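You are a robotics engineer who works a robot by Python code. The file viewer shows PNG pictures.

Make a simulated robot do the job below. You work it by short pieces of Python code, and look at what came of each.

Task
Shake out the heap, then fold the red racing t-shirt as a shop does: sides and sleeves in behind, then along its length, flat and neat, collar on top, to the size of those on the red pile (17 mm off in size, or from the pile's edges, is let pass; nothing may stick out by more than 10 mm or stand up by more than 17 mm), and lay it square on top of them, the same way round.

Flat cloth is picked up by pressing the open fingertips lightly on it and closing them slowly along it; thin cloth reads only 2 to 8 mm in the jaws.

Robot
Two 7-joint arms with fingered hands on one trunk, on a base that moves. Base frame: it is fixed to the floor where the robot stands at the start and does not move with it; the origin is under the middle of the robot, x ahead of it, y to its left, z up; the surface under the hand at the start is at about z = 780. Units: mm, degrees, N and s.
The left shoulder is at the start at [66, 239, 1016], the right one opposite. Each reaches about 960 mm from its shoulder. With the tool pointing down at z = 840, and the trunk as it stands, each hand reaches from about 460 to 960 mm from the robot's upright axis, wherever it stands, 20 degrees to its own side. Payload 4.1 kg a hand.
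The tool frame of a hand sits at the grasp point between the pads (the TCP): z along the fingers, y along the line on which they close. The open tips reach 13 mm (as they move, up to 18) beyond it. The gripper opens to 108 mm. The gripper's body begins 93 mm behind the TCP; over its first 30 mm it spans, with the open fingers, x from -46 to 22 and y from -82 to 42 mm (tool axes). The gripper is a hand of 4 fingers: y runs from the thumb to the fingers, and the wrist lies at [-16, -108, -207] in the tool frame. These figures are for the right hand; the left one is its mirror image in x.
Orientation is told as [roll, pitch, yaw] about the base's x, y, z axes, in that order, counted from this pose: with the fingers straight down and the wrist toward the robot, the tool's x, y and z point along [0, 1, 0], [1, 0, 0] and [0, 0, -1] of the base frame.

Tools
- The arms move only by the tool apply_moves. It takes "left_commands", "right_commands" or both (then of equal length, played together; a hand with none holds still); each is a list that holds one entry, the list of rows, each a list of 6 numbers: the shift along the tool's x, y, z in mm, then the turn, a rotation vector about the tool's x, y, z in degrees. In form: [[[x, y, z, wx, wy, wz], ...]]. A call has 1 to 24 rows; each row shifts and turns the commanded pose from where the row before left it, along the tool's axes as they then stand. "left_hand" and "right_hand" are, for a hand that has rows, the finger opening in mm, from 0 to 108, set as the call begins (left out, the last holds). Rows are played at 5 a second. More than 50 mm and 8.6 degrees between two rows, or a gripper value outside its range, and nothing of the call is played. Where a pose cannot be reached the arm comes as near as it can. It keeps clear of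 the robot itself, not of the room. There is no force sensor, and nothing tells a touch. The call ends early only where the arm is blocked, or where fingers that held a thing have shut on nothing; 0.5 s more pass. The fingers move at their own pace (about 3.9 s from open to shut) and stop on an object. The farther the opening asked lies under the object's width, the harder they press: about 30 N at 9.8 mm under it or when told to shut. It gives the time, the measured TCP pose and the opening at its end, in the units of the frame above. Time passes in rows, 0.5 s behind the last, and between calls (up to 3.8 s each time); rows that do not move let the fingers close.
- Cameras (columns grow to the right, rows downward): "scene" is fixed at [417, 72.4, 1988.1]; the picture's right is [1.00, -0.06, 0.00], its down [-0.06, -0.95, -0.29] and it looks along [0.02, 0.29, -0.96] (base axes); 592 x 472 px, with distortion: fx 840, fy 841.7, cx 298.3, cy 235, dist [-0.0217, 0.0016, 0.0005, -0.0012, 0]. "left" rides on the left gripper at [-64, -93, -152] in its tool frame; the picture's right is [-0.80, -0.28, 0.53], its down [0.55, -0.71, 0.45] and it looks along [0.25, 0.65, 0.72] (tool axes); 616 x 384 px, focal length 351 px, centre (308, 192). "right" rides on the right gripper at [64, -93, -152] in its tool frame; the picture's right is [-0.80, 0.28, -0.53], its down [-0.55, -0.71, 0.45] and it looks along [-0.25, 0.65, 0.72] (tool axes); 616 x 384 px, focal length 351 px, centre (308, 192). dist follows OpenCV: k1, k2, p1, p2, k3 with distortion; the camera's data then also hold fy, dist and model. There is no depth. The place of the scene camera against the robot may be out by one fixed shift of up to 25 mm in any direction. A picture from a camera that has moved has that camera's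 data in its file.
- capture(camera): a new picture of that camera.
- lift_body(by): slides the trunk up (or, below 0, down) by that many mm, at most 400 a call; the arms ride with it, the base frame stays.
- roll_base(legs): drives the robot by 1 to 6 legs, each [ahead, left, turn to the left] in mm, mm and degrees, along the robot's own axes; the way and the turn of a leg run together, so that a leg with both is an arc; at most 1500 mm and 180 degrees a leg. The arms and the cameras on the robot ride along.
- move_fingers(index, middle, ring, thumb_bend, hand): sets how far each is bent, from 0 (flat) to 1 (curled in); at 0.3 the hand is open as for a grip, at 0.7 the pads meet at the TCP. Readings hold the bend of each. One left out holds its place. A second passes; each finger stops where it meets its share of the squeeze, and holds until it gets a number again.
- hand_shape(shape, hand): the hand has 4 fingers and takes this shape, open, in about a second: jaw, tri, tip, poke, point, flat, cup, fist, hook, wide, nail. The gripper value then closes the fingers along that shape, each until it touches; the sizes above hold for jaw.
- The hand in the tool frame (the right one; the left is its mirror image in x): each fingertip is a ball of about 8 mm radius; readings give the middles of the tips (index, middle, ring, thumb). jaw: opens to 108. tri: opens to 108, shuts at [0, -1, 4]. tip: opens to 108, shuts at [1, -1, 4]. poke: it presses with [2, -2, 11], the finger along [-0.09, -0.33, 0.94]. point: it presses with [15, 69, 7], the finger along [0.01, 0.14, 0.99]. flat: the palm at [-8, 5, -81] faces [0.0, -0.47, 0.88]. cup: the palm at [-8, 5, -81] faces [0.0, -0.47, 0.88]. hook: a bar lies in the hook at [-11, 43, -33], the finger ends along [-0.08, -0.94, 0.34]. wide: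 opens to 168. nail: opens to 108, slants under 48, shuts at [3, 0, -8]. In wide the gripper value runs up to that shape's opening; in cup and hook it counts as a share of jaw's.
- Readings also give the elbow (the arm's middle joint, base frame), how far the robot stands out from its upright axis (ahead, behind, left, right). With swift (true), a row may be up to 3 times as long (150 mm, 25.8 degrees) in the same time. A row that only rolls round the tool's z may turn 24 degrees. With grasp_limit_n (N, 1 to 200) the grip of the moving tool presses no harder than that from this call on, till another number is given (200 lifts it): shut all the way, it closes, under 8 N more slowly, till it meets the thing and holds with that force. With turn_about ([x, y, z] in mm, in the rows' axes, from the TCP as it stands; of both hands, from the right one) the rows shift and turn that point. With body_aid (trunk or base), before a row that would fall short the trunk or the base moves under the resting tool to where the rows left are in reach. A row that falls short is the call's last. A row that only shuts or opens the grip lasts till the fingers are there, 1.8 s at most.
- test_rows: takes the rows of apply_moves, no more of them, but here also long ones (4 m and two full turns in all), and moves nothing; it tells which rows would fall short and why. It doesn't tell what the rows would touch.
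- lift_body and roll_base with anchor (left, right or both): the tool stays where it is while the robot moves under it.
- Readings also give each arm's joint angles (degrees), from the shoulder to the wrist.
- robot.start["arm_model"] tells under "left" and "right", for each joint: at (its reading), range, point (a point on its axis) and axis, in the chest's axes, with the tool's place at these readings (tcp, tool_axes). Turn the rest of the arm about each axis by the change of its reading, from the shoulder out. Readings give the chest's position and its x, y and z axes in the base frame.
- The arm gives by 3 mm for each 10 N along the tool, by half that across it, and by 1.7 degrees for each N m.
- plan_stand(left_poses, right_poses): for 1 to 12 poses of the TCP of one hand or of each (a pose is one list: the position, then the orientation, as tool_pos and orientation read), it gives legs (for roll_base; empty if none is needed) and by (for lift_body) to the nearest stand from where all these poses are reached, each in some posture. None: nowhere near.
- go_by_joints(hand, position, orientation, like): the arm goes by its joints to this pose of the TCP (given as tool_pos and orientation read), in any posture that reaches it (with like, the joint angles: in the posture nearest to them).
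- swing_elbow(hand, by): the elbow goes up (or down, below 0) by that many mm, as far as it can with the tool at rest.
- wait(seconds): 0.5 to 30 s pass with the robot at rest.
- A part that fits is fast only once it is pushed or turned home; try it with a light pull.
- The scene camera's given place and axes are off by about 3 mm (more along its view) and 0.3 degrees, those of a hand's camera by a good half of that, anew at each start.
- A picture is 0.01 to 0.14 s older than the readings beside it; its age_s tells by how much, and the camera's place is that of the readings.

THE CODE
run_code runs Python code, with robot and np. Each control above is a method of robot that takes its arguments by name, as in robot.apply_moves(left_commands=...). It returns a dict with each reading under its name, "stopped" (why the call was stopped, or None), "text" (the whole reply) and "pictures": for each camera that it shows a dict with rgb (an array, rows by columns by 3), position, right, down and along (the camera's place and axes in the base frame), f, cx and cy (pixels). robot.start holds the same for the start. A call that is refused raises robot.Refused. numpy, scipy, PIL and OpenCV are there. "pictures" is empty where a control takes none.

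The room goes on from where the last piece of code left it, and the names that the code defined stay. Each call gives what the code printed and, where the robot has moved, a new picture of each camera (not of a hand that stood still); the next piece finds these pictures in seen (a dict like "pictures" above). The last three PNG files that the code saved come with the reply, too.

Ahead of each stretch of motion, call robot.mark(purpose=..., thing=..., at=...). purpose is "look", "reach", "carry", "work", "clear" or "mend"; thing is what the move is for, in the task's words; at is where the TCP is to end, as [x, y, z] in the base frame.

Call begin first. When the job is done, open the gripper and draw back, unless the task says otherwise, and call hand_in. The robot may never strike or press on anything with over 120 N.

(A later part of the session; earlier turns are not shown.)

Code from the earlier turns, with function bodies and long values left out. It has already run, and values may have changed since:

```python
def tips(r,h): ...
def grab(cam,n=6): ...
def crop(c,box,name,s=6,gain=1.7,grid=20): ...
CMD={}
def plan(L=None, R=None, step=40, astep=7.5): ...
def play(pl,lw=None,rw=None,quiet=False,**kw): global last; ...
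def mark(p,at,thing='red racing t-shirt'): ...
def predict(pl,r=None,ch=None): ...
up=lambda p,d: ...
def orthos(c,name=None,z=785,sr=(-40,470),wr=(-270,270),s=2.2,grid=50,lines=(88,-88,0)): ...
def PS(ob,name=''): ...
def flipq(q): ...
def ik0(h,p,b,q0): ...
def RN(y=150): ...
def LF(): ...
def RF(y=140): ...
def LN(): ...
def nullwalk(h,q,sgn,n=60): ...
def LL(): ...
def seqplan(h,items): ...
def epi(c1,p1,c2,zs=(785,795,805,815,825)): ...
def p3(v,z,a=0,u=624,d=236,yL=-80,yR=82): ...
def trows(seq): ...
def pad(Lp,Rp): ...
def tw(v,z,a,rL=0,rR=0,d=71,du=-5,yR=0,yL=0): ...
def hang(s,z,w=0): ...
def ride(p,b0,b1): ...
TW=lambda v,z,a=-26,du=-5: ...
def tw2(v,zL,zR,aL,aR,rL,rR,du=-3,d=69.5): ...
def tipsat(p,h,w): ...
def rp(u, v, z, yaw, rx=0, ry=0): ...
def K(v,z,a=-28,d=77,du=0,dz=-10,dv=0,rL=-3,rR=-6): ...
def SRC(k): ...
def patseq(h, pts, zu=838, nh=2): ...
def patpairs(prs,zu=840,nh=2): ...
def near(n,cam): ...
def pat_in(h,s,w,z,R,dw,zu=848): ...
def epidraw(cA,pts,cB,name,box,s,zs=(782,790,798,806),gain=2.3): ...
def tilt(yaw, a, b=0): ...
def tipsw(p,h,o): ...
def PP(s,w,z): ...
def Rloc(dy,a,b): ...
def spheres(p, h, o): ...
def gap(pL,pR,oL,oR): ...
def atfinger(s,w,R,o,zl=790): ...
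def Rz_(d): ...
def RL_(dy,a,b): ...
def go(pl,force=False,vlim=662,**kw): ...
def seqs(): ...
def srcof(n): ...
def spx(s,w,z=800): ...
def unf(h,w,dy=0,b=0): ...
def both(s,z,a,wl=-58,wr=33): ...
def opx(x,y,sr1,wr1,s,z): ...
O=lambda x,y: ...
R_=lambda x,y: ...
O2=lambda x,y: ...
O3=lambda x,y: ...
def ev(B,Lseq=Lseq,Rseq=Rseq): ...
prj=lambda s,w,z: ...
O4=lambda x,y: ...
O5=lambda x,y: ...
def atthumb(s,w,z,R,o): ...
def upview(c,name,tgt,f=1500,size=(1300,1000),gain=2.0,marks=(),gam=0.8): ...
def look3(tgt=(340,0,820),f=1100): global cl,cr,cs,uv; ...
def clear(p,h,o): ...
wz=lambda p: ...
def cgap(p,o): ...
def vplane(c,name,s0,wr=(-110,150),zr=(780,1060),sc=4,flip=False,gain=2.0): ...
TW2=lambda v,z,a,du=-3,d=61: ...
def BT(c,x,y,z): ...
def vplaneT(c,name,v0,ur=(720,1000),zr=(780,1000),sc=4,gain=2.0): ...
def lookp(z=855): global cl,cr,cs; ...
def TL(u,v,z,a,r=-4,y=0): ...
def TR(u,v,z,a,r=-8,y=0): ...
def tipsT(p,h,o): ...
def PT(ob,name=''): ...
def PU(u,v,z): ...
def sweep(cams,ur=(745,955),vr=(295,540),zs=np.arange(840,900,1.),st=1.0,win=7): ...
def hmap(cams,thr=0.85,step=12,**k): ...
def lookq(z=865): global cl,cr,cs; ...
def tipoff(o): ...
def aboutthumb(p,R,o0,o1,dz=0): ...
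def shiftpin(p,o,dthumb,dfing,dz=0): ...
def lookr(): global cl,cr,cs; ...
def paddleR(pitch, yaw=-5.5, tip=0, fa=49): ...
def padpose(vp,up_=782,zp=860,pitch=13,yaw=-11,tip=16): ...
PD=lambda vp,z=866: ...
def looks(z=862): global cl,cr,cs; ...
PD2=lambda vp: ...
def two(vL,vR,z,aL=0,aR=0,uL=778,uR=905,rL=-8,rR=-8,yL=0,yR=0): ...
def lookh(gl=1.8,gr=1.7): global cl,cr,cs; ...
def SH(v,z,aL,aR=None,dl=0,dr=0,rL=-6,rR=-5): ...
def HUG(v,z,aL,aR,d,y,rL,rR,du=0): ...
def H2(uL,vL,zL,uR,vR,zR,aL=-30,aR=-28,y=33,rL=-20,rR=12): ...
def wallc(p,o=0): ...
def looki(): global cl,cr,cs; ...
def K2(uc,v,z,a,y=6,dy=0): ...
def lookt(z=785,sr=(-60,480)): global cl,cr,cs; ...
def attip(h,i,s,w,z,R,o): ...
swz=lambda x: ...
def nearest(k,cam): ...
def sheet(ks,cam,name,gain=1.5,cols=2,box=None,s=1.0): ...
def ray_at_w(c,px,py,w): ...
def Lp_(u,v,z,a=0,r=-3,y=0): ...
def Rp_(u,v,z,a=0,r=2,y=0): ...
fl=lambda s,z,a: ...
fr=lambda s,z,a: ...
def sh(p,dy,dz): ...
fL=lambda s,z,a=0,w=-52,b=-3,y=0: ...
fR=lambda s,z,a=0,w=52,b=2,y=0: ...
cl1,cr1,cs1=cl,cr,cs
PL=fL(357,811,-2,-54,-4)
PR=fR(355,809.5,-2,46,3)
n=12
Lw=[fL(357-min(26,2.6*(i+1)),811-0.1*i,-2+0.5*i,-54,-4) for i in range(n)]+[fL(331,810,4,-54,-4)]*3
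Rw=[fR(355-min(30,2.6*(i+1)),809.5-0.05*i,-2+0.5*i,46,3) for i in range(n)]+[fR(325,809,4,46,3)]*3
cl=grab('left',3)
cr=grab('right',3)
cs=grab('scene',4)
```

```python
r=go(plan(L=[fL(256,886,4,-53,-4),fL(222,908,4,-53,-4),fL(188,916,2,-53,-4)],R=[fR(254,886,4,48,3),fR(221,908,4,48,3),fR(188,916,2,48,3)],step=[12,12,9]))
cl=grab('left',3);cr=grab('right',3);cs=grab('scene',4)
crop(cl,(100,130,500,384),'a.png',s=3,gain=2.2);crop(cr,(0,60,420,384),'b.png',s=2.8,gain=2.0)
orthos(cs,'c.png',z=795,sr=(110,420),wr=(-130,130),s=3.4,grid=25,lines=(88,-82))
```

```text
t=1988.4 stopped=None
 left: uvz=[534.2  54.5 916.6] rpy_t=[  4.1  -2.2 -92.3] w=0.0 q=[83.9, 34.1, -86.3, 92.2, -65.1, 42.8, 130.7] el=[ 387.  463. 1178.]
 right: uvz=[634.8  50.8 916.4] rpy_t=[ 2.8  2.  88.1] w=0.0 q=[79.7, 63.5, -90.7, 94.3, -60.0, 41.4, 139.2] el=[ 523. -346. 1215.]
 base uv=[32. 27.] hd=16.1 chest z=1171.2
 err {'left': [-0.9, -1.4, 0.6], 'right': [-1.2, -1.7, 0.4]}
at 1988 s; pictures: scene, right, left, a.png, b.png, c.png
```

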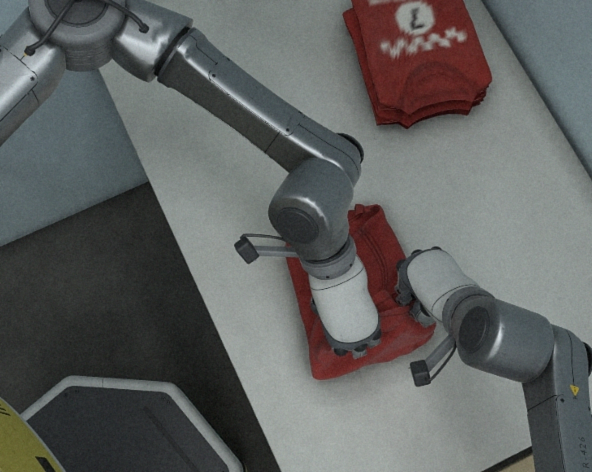

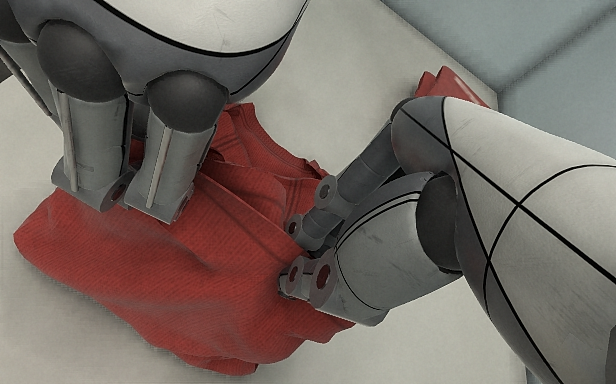

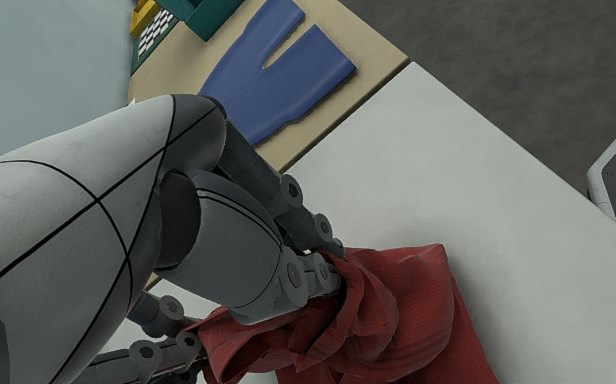

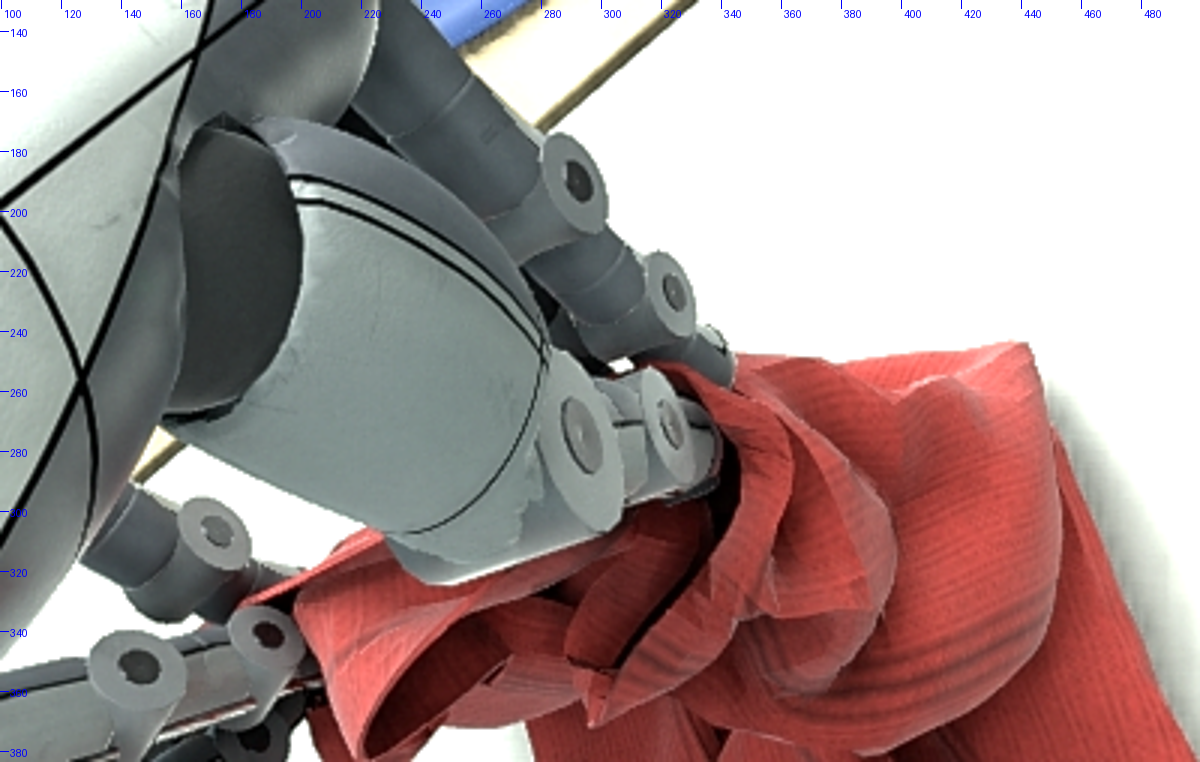

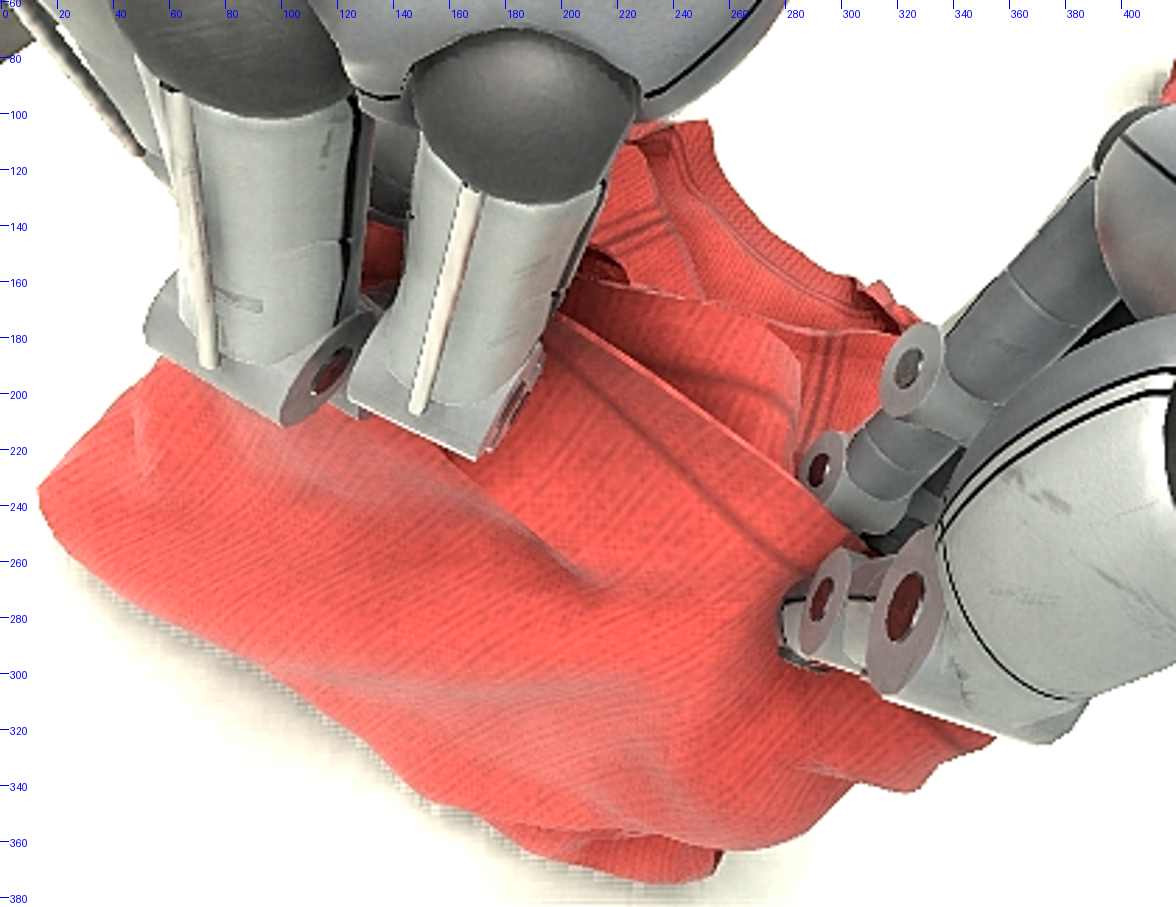

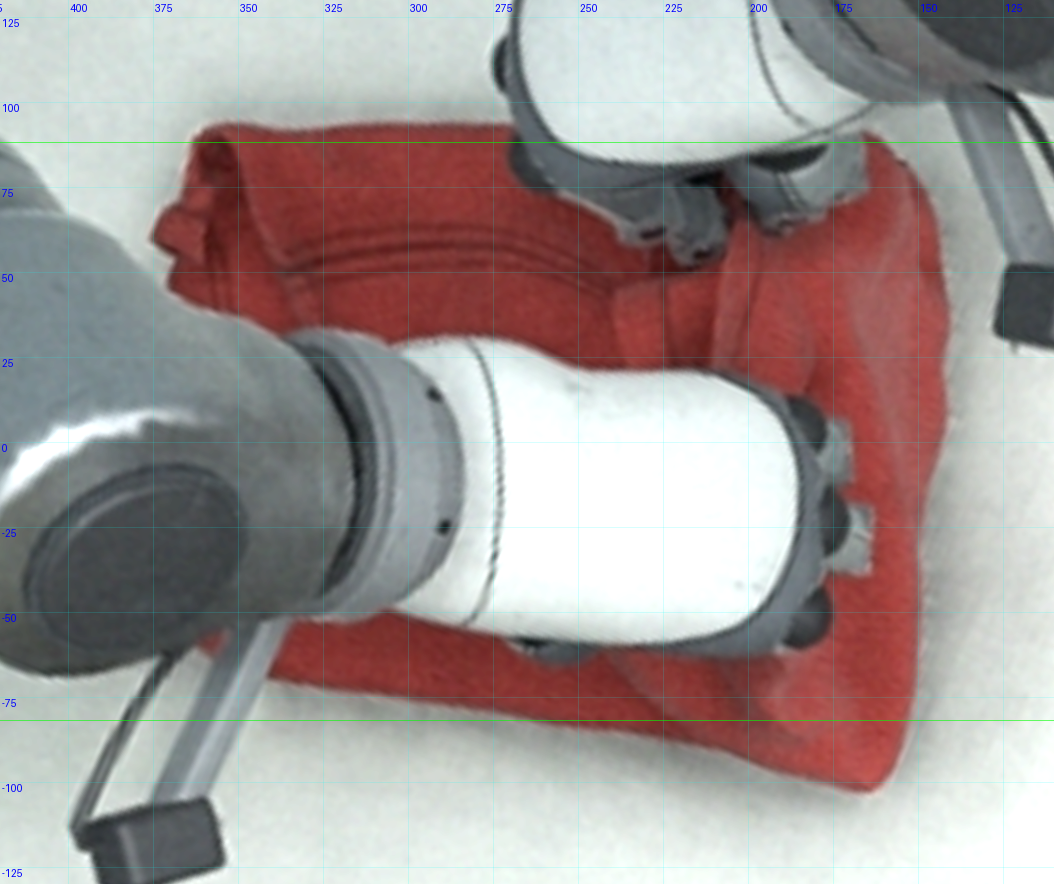

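```python
S=[(220,912,6),(252,890,10),(276,864,14),(286,848,17)]
r=go(plan(L=[fL(s,z,a,-53,-4) for s,z,a in S],R=[fR(s,z,a,48,3) for s,z,a in S],step=[12,14,12,7]))
cl=grab('left',3);cr=grab('right',3);cs=grab('scene',4)
crop(cl,(130,130,480,384),'a.png',s=3.3,gain=2.2);crop(cr,(0,60,420,384),'b.png',s=2.8,gain=2.0)
orthos(cs,'c.png',z=800,sr=(110,420),wr=(-130,130),s=3.4,grid=25,lines=(88,-82))
```

```text
t=1992.0 stopped=None
 left: uvz=[537.3 152.4 848.5] rpy_t=[  4.2 -16.7 -92.5] w=0.0 q=[60.6, 43.4, -75.8, 88.6, -53.2, 46.1, 99.6] el=[ 300.  541. 1063.]
 right: uvz=[638.6 149.9 848. ] rpy_t=[ 2.9 16.8 88.4] w=0.0 q=[86.8, 40.0, -100.0, 76.3, -66.2, 47.3, 151.8] el=[ 564. -191. 1202.]
 base uv=[32. 27.] hd=16.1 chest z=1171.2
 err {'left': [-1.2, -1.5, 0.5], 'right': [-0.9, -0.5, 0.0]}
at 1992 s; pictures: scene, right, left, a.png, b.png, c.png
```

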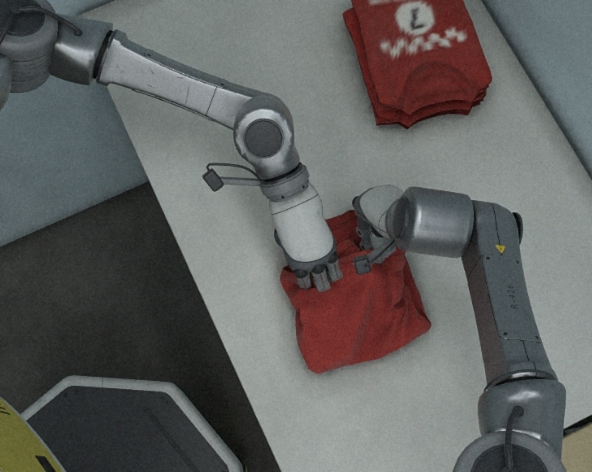

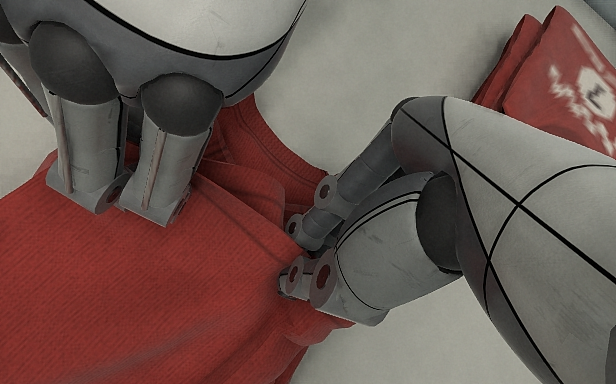

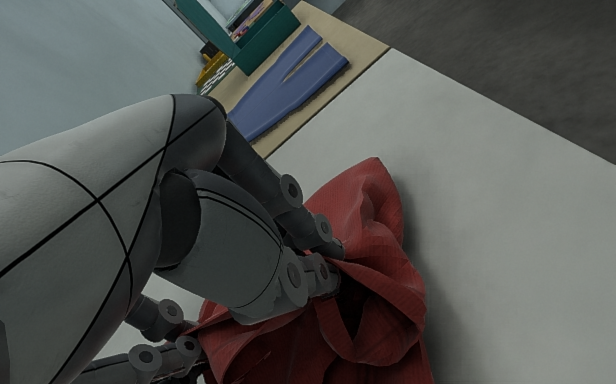

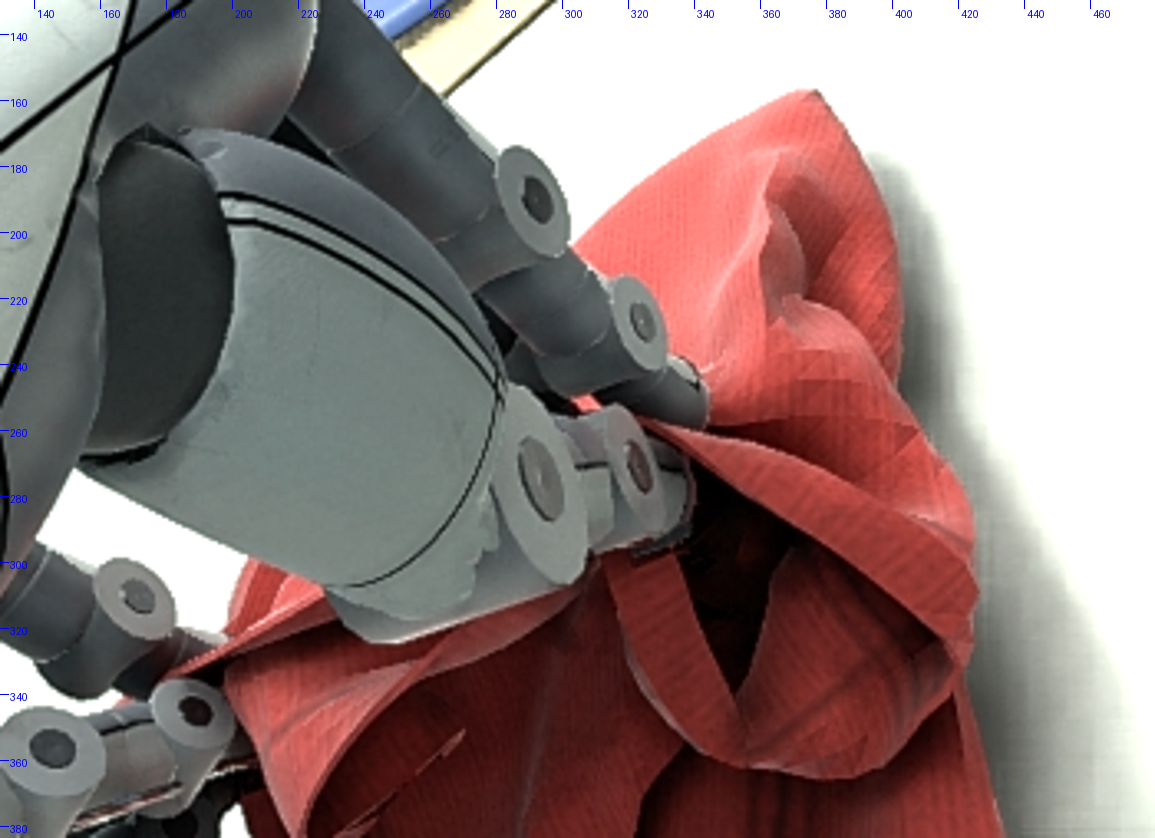

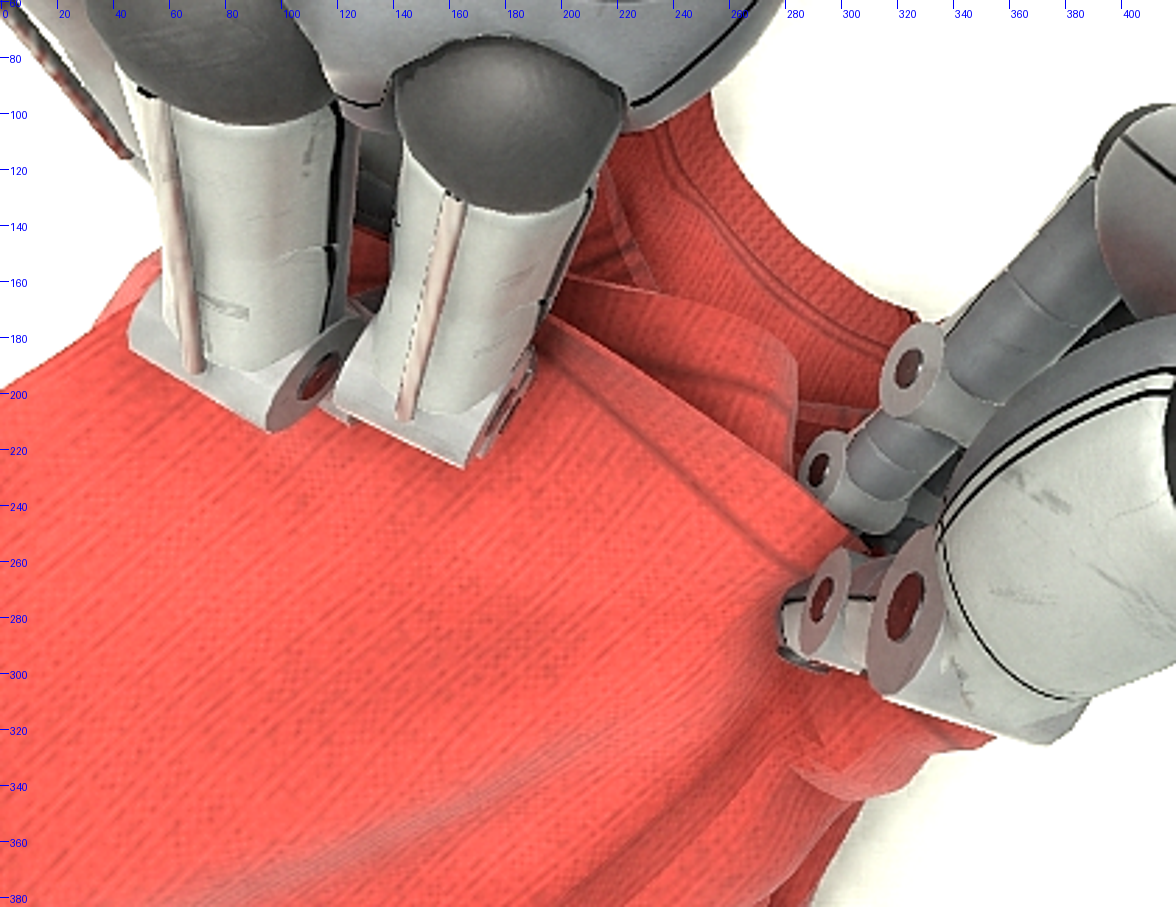

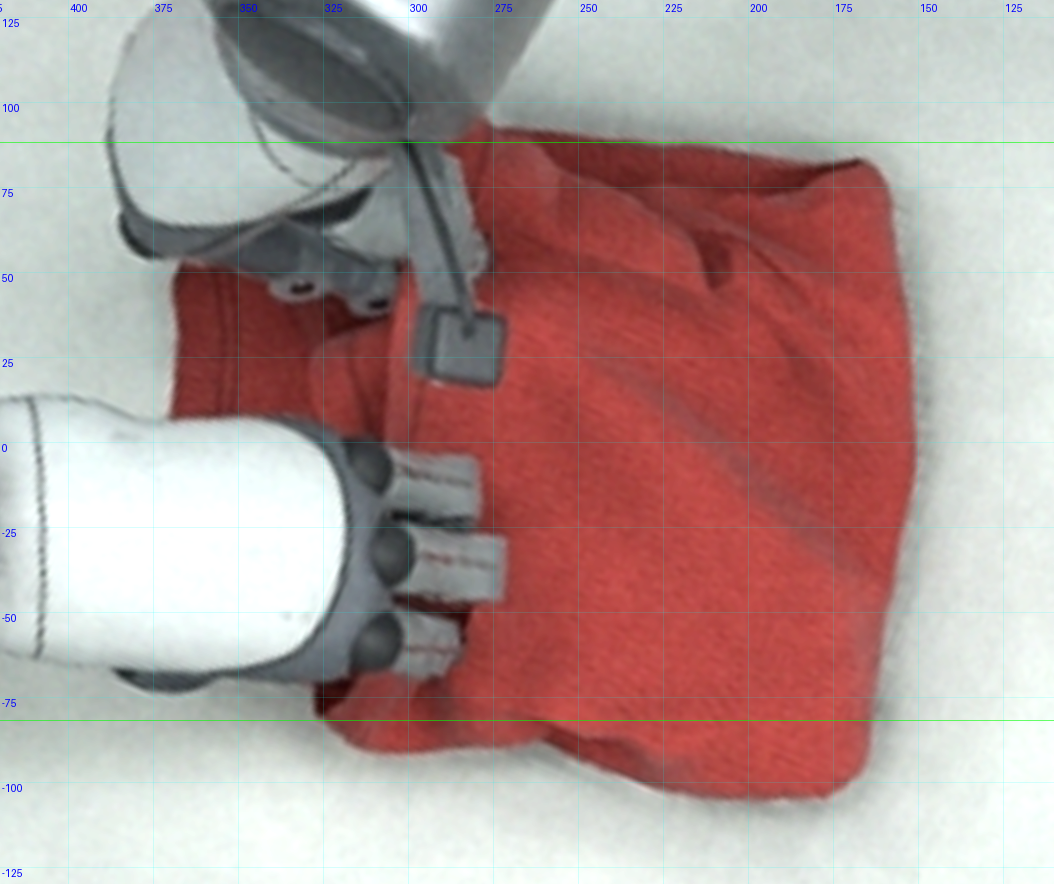

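```python
PS([(cl,376,158),(cs,316,372)],'near corner')
r=go(plan(L=[fL(295,838,20,-48,-4),fL(300,828,22,-46,-4)],R=[fR(292,838,20,51,3),fR(296,828,22,52,3)],step=5))
cl=grab('left',3);cr=grab('right',3);cs=grab('scene',4)
crop(cl,(130,130,480,384),'a.png',s=3.3,gain=2.2);crop(cr,(0,60,420,384),'b.png',s=2.8,gain=2.0)
orthos(cs,'c.png',z=800,sr=(110,420),wr=(-130,130),s=3.4,grid=25,lines=(88,-82))
```

```text
near corner [167.6 -99.1] [488.3  37.1 803.4] [[-2.7, 1.9], [-1.6, 0.9]]
t=1993.9 stopped=None
 left: uvz=[544.8 166.4 829.3] rpy_t=[  4.2 -21.8 -92.7] w=0.0 q=[55.1, 42.3, -72.3, 83.8, -48.4, 49.4, 90.5] el=[ 285.  540. 1031.]
 right: uvz=[643.  160.1 828.6] rpy_t=[ 3.  22.  88.3] w=0.0 q=[87.3, 34.5, -102.2, 70.0, -66.1, 50.9, 152.3] el=[ 565. -155. 1193.]
 base uv=[32. 27.] hd=16.1 chest z=1171.2
 err {'left': [-1.2, -1.2, 1.3], 'right': [-0.9, -0.1, 0.6]}
at 1994 s; pictures: scene, right, left, a.png, b.png, c.png
```

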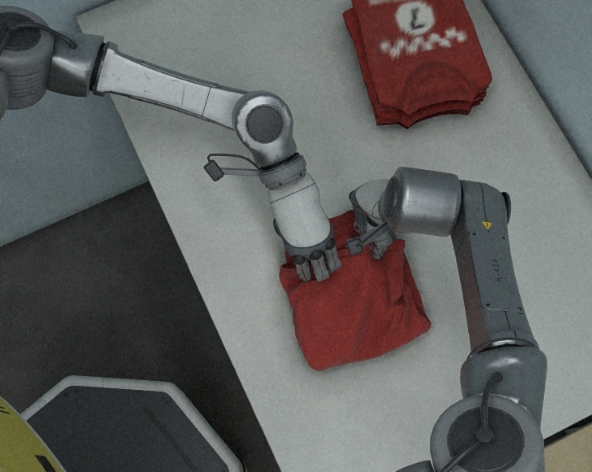

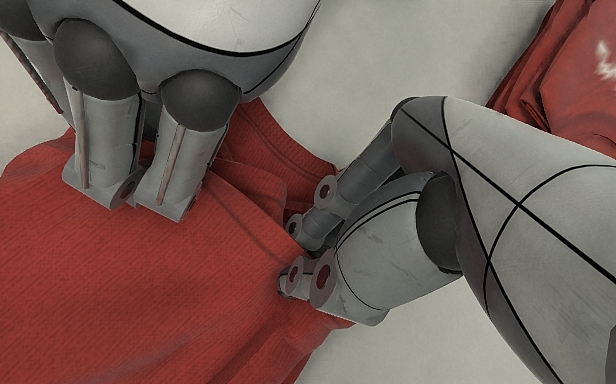

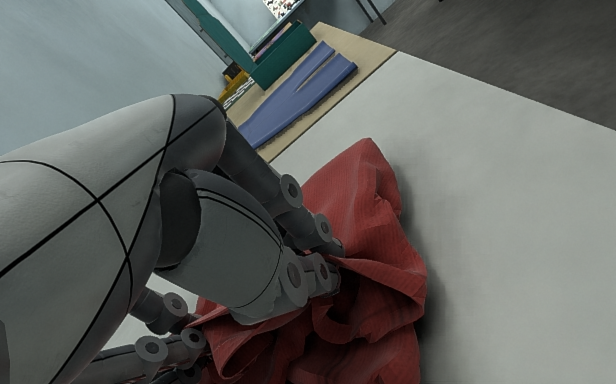

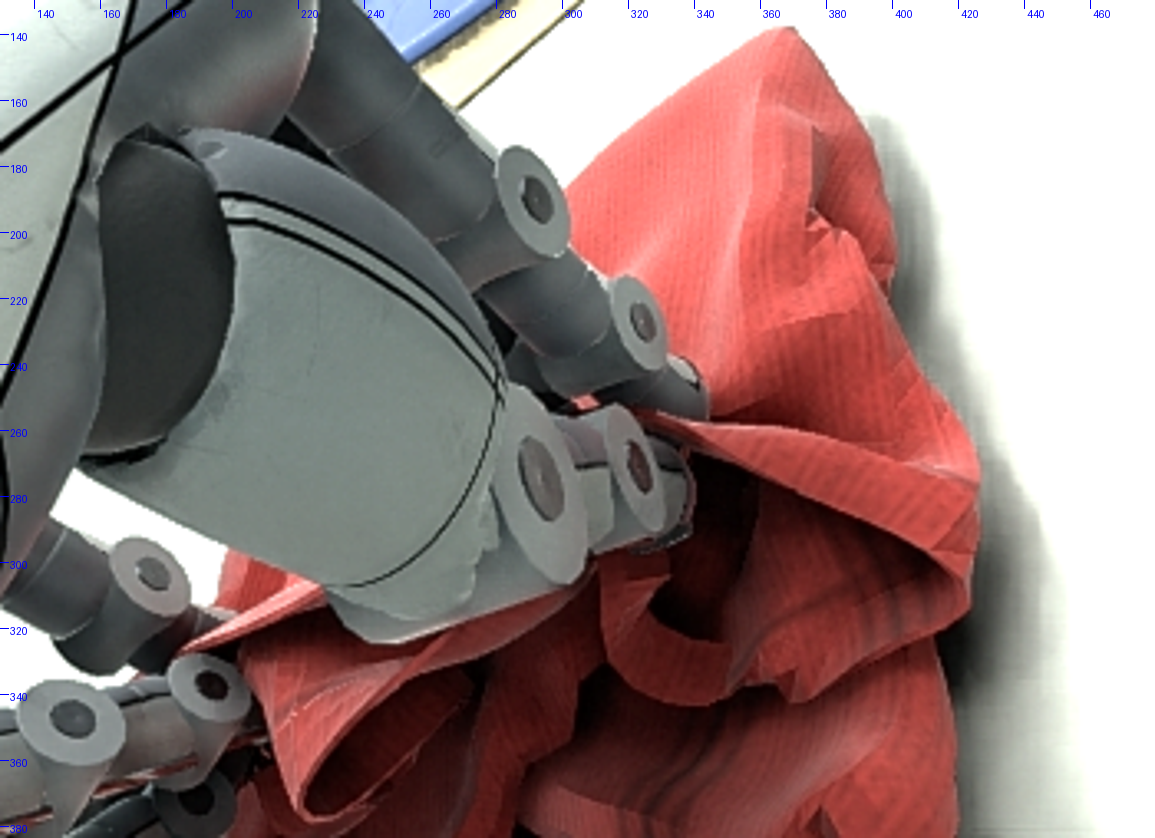

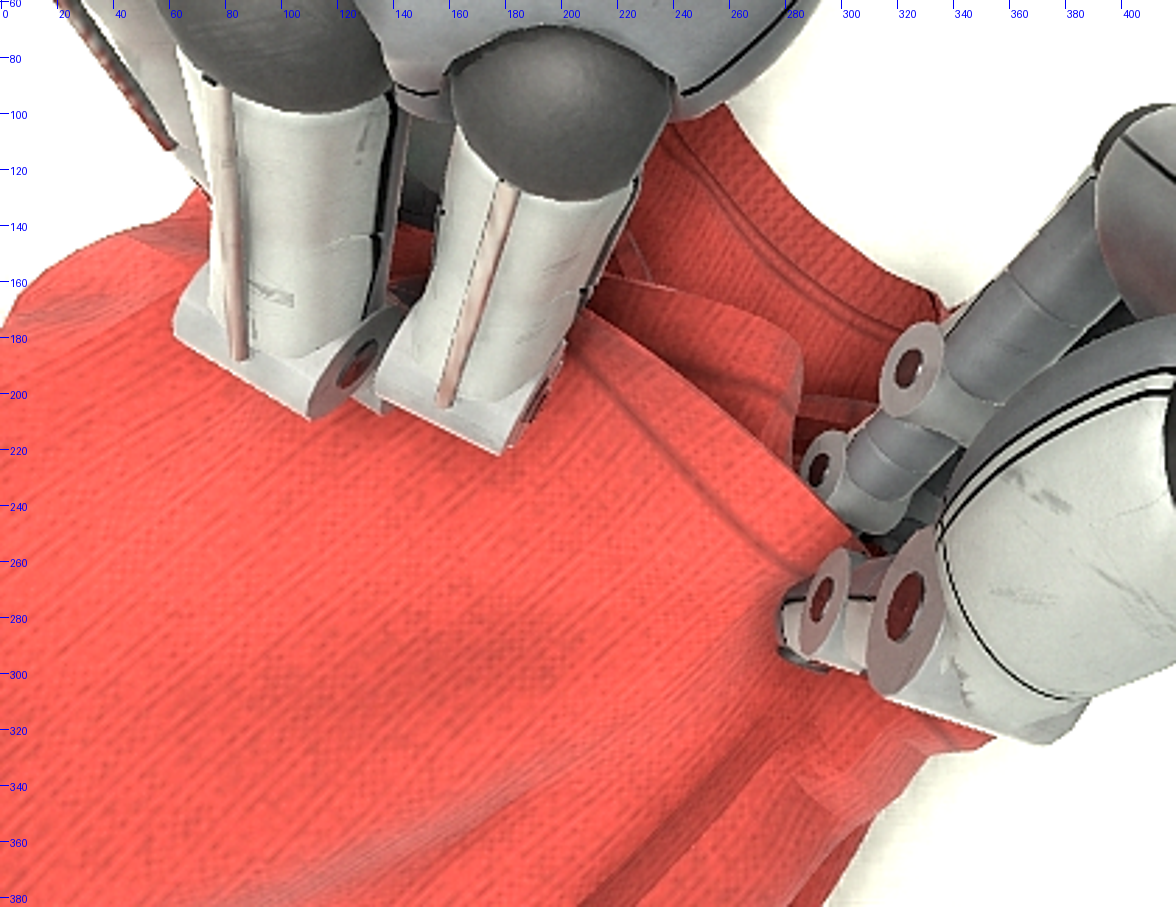

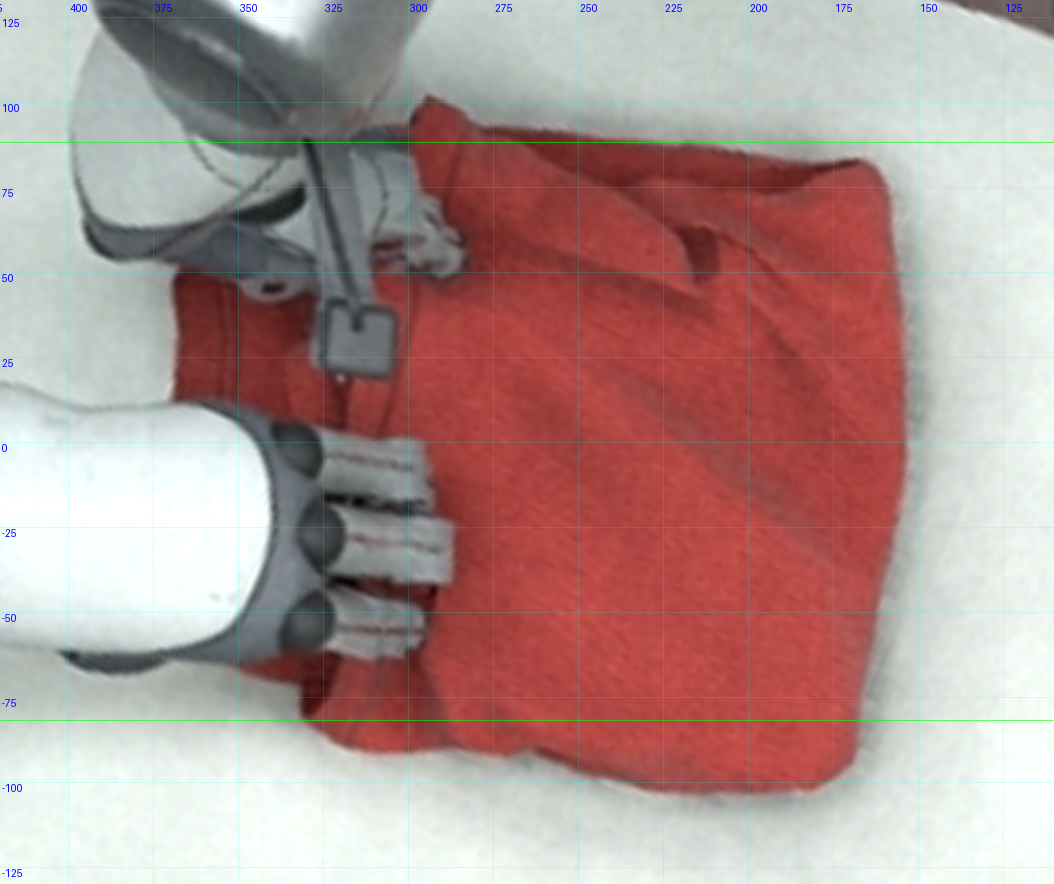

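```python
Lw=[fL(290,852,18,-42,-4),fL(286,862,16,-28,-4),fL(292,845,18,-26,-4),fL(298,831,20,-32,-4),fL(300,824,22,-40,-4)]
Rw=[fR(293,834,20,54,5),fR(292,836,19,57,6),fR(294,832,20,57,6),fR(296,828,21,53,5),fR(297,824,22,49,4)]
pl=plan(L=Lw,R=Rw,step=[9,6,6,5,4]);predict(pl);g=min(gap(a,b,0,0)[0] for a,b in zip(pl['left'],pl['right']));print(g)
if g>=14:
    r=go(pl)
    cl=grab('left',3);cr=grab('right',3);cs=grab('scene',4)
    crop(cl,(130,110,480,384),'a.png',s=3.3,gain=2.2)
    orthos(cs,'c.png',z=800,sr=(110,420),wr=(-130,130),s=3.4,grid=25,lines=(88,-82))
```

```text
left q [ 55.  41. -72.  81. -47.  51.  88.] elbow [ 291.  533. 1026.] vmax 538.0 zmin 1026.0 err 0.0
right q [  86.   33. -102.   68.  -65.   52.  151.] elbow [ 568. -151. 1183.] vmax -151.0 zmin 1178.0 err 0.0
24
t=1997.8 stopped=None
 left: uvz=[551.3 166.4 825.2] rpy_t=[  4.4 -22.  -92.7] w=0.0 q=[55.1, 41.4, -72.3, 82.0, -47.9, 50.0, 89.3] el=[ 287.  535. 1029.]
 right: uvz=[640.1 161.2 824.9] rpy_t=[ 3.9 21.9 88.7] w=0.0 q=[86.7, 34.2, -101.9, 69.5, -65.5, 51.2, 151.7] el=[ 565. -155. 1189.]
 base uv=[32. 27.] hd=16.1 chest z=1171.2
 err {'left': [-0.8, -1.0, 1.2], 'right': [-0.8, -0.2, 0.9]}
at 1998 s; pictures: scene, right, left, a.png, c.png
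```

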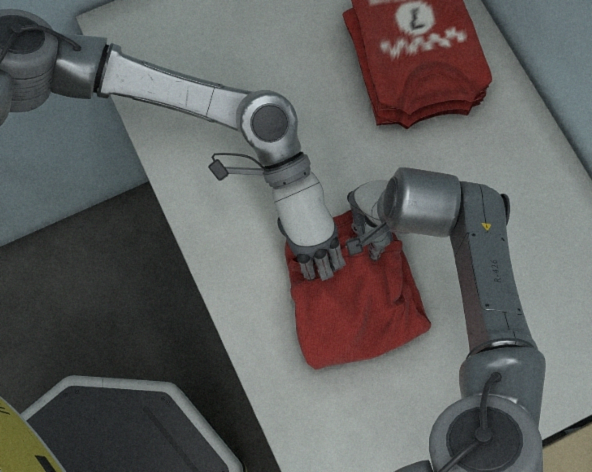

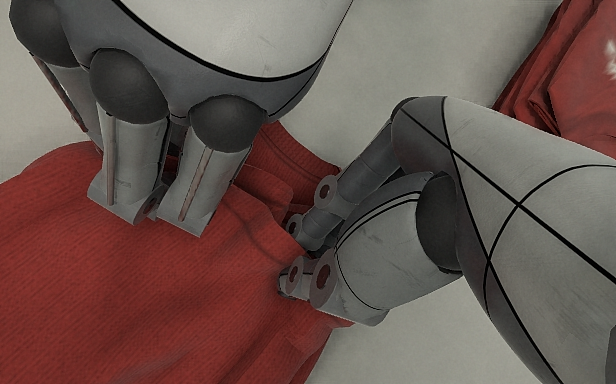

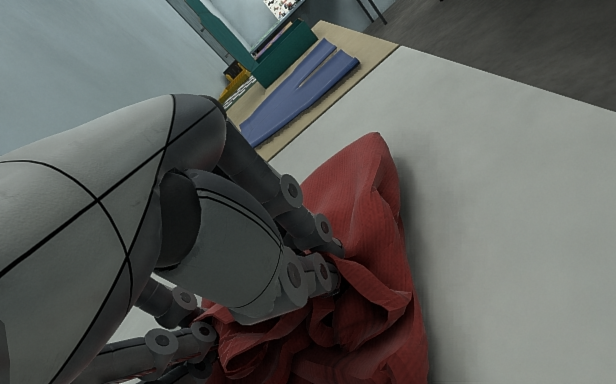

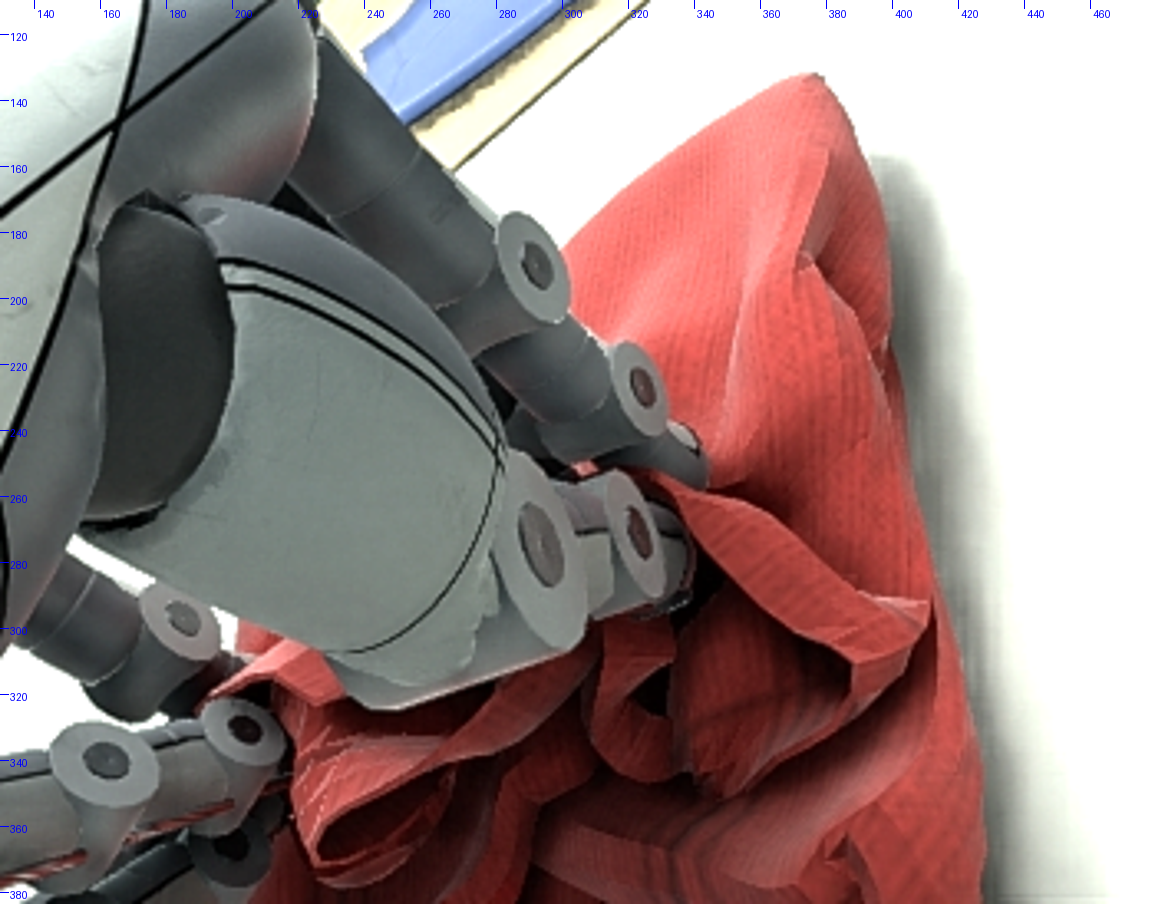

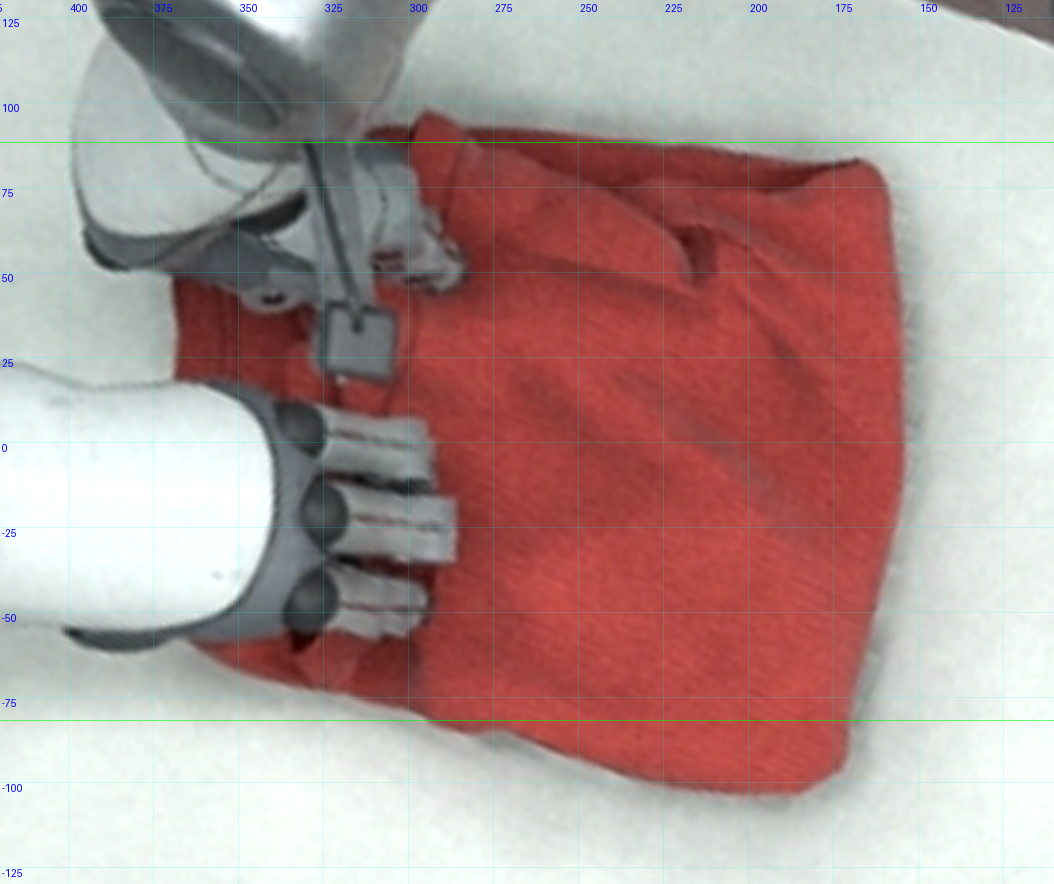

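```python
import os
tl=tipsw(CMD['left'],'left',0);tr=tipsw(CMD['right'],'right',0);print(tl,tr)
RLf=lambda a,b=-4,y=0: fL(0,0,a,0,b,y)[1]
RRf=lambda a,b=3,y=0: fR(0,0,a,0,b,y)[1]
oL,oR=92,86
Lw=[];Rw=[]
for i in range(19):
    o=max(0,min(oL,5.5*(i+1)));f=min(1,(i+1)/6);g=min(1,(i+1)/17)
    Lw.append(attip('left',1,tl[1][0]+2*g,tl[1][1]-4*g,tl[1][2]-2*f,RLf(22-22*f),o))
    o=max(0,min(oR,5.5*(i+1)))
    Rw.append(attip('right',3,tr[3][0]+0*g,tr[3][1]+3*g,tr[3][2]-2*f,RRf(22-22*f,4-f),o))
print(tipsw(Lw[-1],'left',oL),tipsw(Rw[-1],'right',oR),gap(Lw[-1],Rw[-1],oL,oR))
pl={'left':Lw,'right':Rw};predict(pl)
mark('reach',Rw[-1],thing='red racing t-shirt')
r=go(pl,lw=oL,rw=oR)
print(tips(r,'left'),tips(r,'right'))
cl=grab('left',3);cr=grab('right',3);cs=grab('scene',4)
crop(cl,(130,110,480,384),'a.png',s=3.3,gain=2.2);crop(cr,(0,100,420,384),'b.png',s=3,gain=2.0)
orthos(cs,'c.png',z=800,sr=(110,420),wr=(-130,130),s=3.4,grid=25,lines=(88,-82))
```

```text
[[291.0, -49.0, 822.7], [291.0, -30.0, 824.0], [293.0, -12.0, 828.9], [307.0, -41.0, 817.8]] [[303.0, 40.0, 817.9], [303.0, 59.0, 816.6], [304.0, 77.0, 819.1], [288.0, 48.0, 824.7]]
[[294.0, -53.0, 820.7], [293.0, -34.0, 822.0], [293.0, -16.0, 827.3], [400.0, -38.0, 823.6]] [[388.0, 37.0, 821.7], [389.0, 56.0, 820.7], [389.0, 74.0, 823.7], [288.0, 51.0, 822.7]] (28, 28, 27)
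left q [ 69.  46. -84.  86. -62.  49. 107.] elbow [ 320.  543. 1114.] vmax 543.0 zmin 1040.0 err 0.0
right q [ 76.  39. -92.  75. -63.  35. 142.] elbow [ 564. -206. 1136.] vmax -165.0 zmin 1136.0 err 0.0
t=2001.9 stopped=None
 left: uvz=[548.5 212.5 826. ] rpy_t=[  3.9  -0.1 -92.1] w=91.1 q=[69.7, 45.8, -84.7, 86.9, -62.1, 48.4, 107.6] el=[ 318.  544. 1117.]
 right: uvz=[639.  201.8 825.3] rpy_t=[ 2.7  0.1 88.2] w=86.0 q=[76.8, 39.6, -92.2, 75.8, -63.6, 34.5, 142.7] el=[ 561. -208. 1141.]
 base uv=[32. 27.] hd=16.1 chest z=1171.2
 err {'left': [-1.1, -2.1, 0.7], 'right': [-0.3, -0.6, 0.1]}
[[439.25118838 348.56088669 821.69126563]
 [457.30899747 355.20687949 823.20332076]
 [473.14327495 361.37380033 828.3700164 ]
 [416.79268051 455.61415264 824.65161576]] [[492.39730134 470.22131496 821.18121661]
 [508.45241546 477.51228801 820.44976425]
 [525.20202528 484.10814488 824.205459  ]
 [539.83158864 381.12149503 822.10883575]]
at 2005 s; pictures: scene, right, left, a.png, b.png, c.png
```

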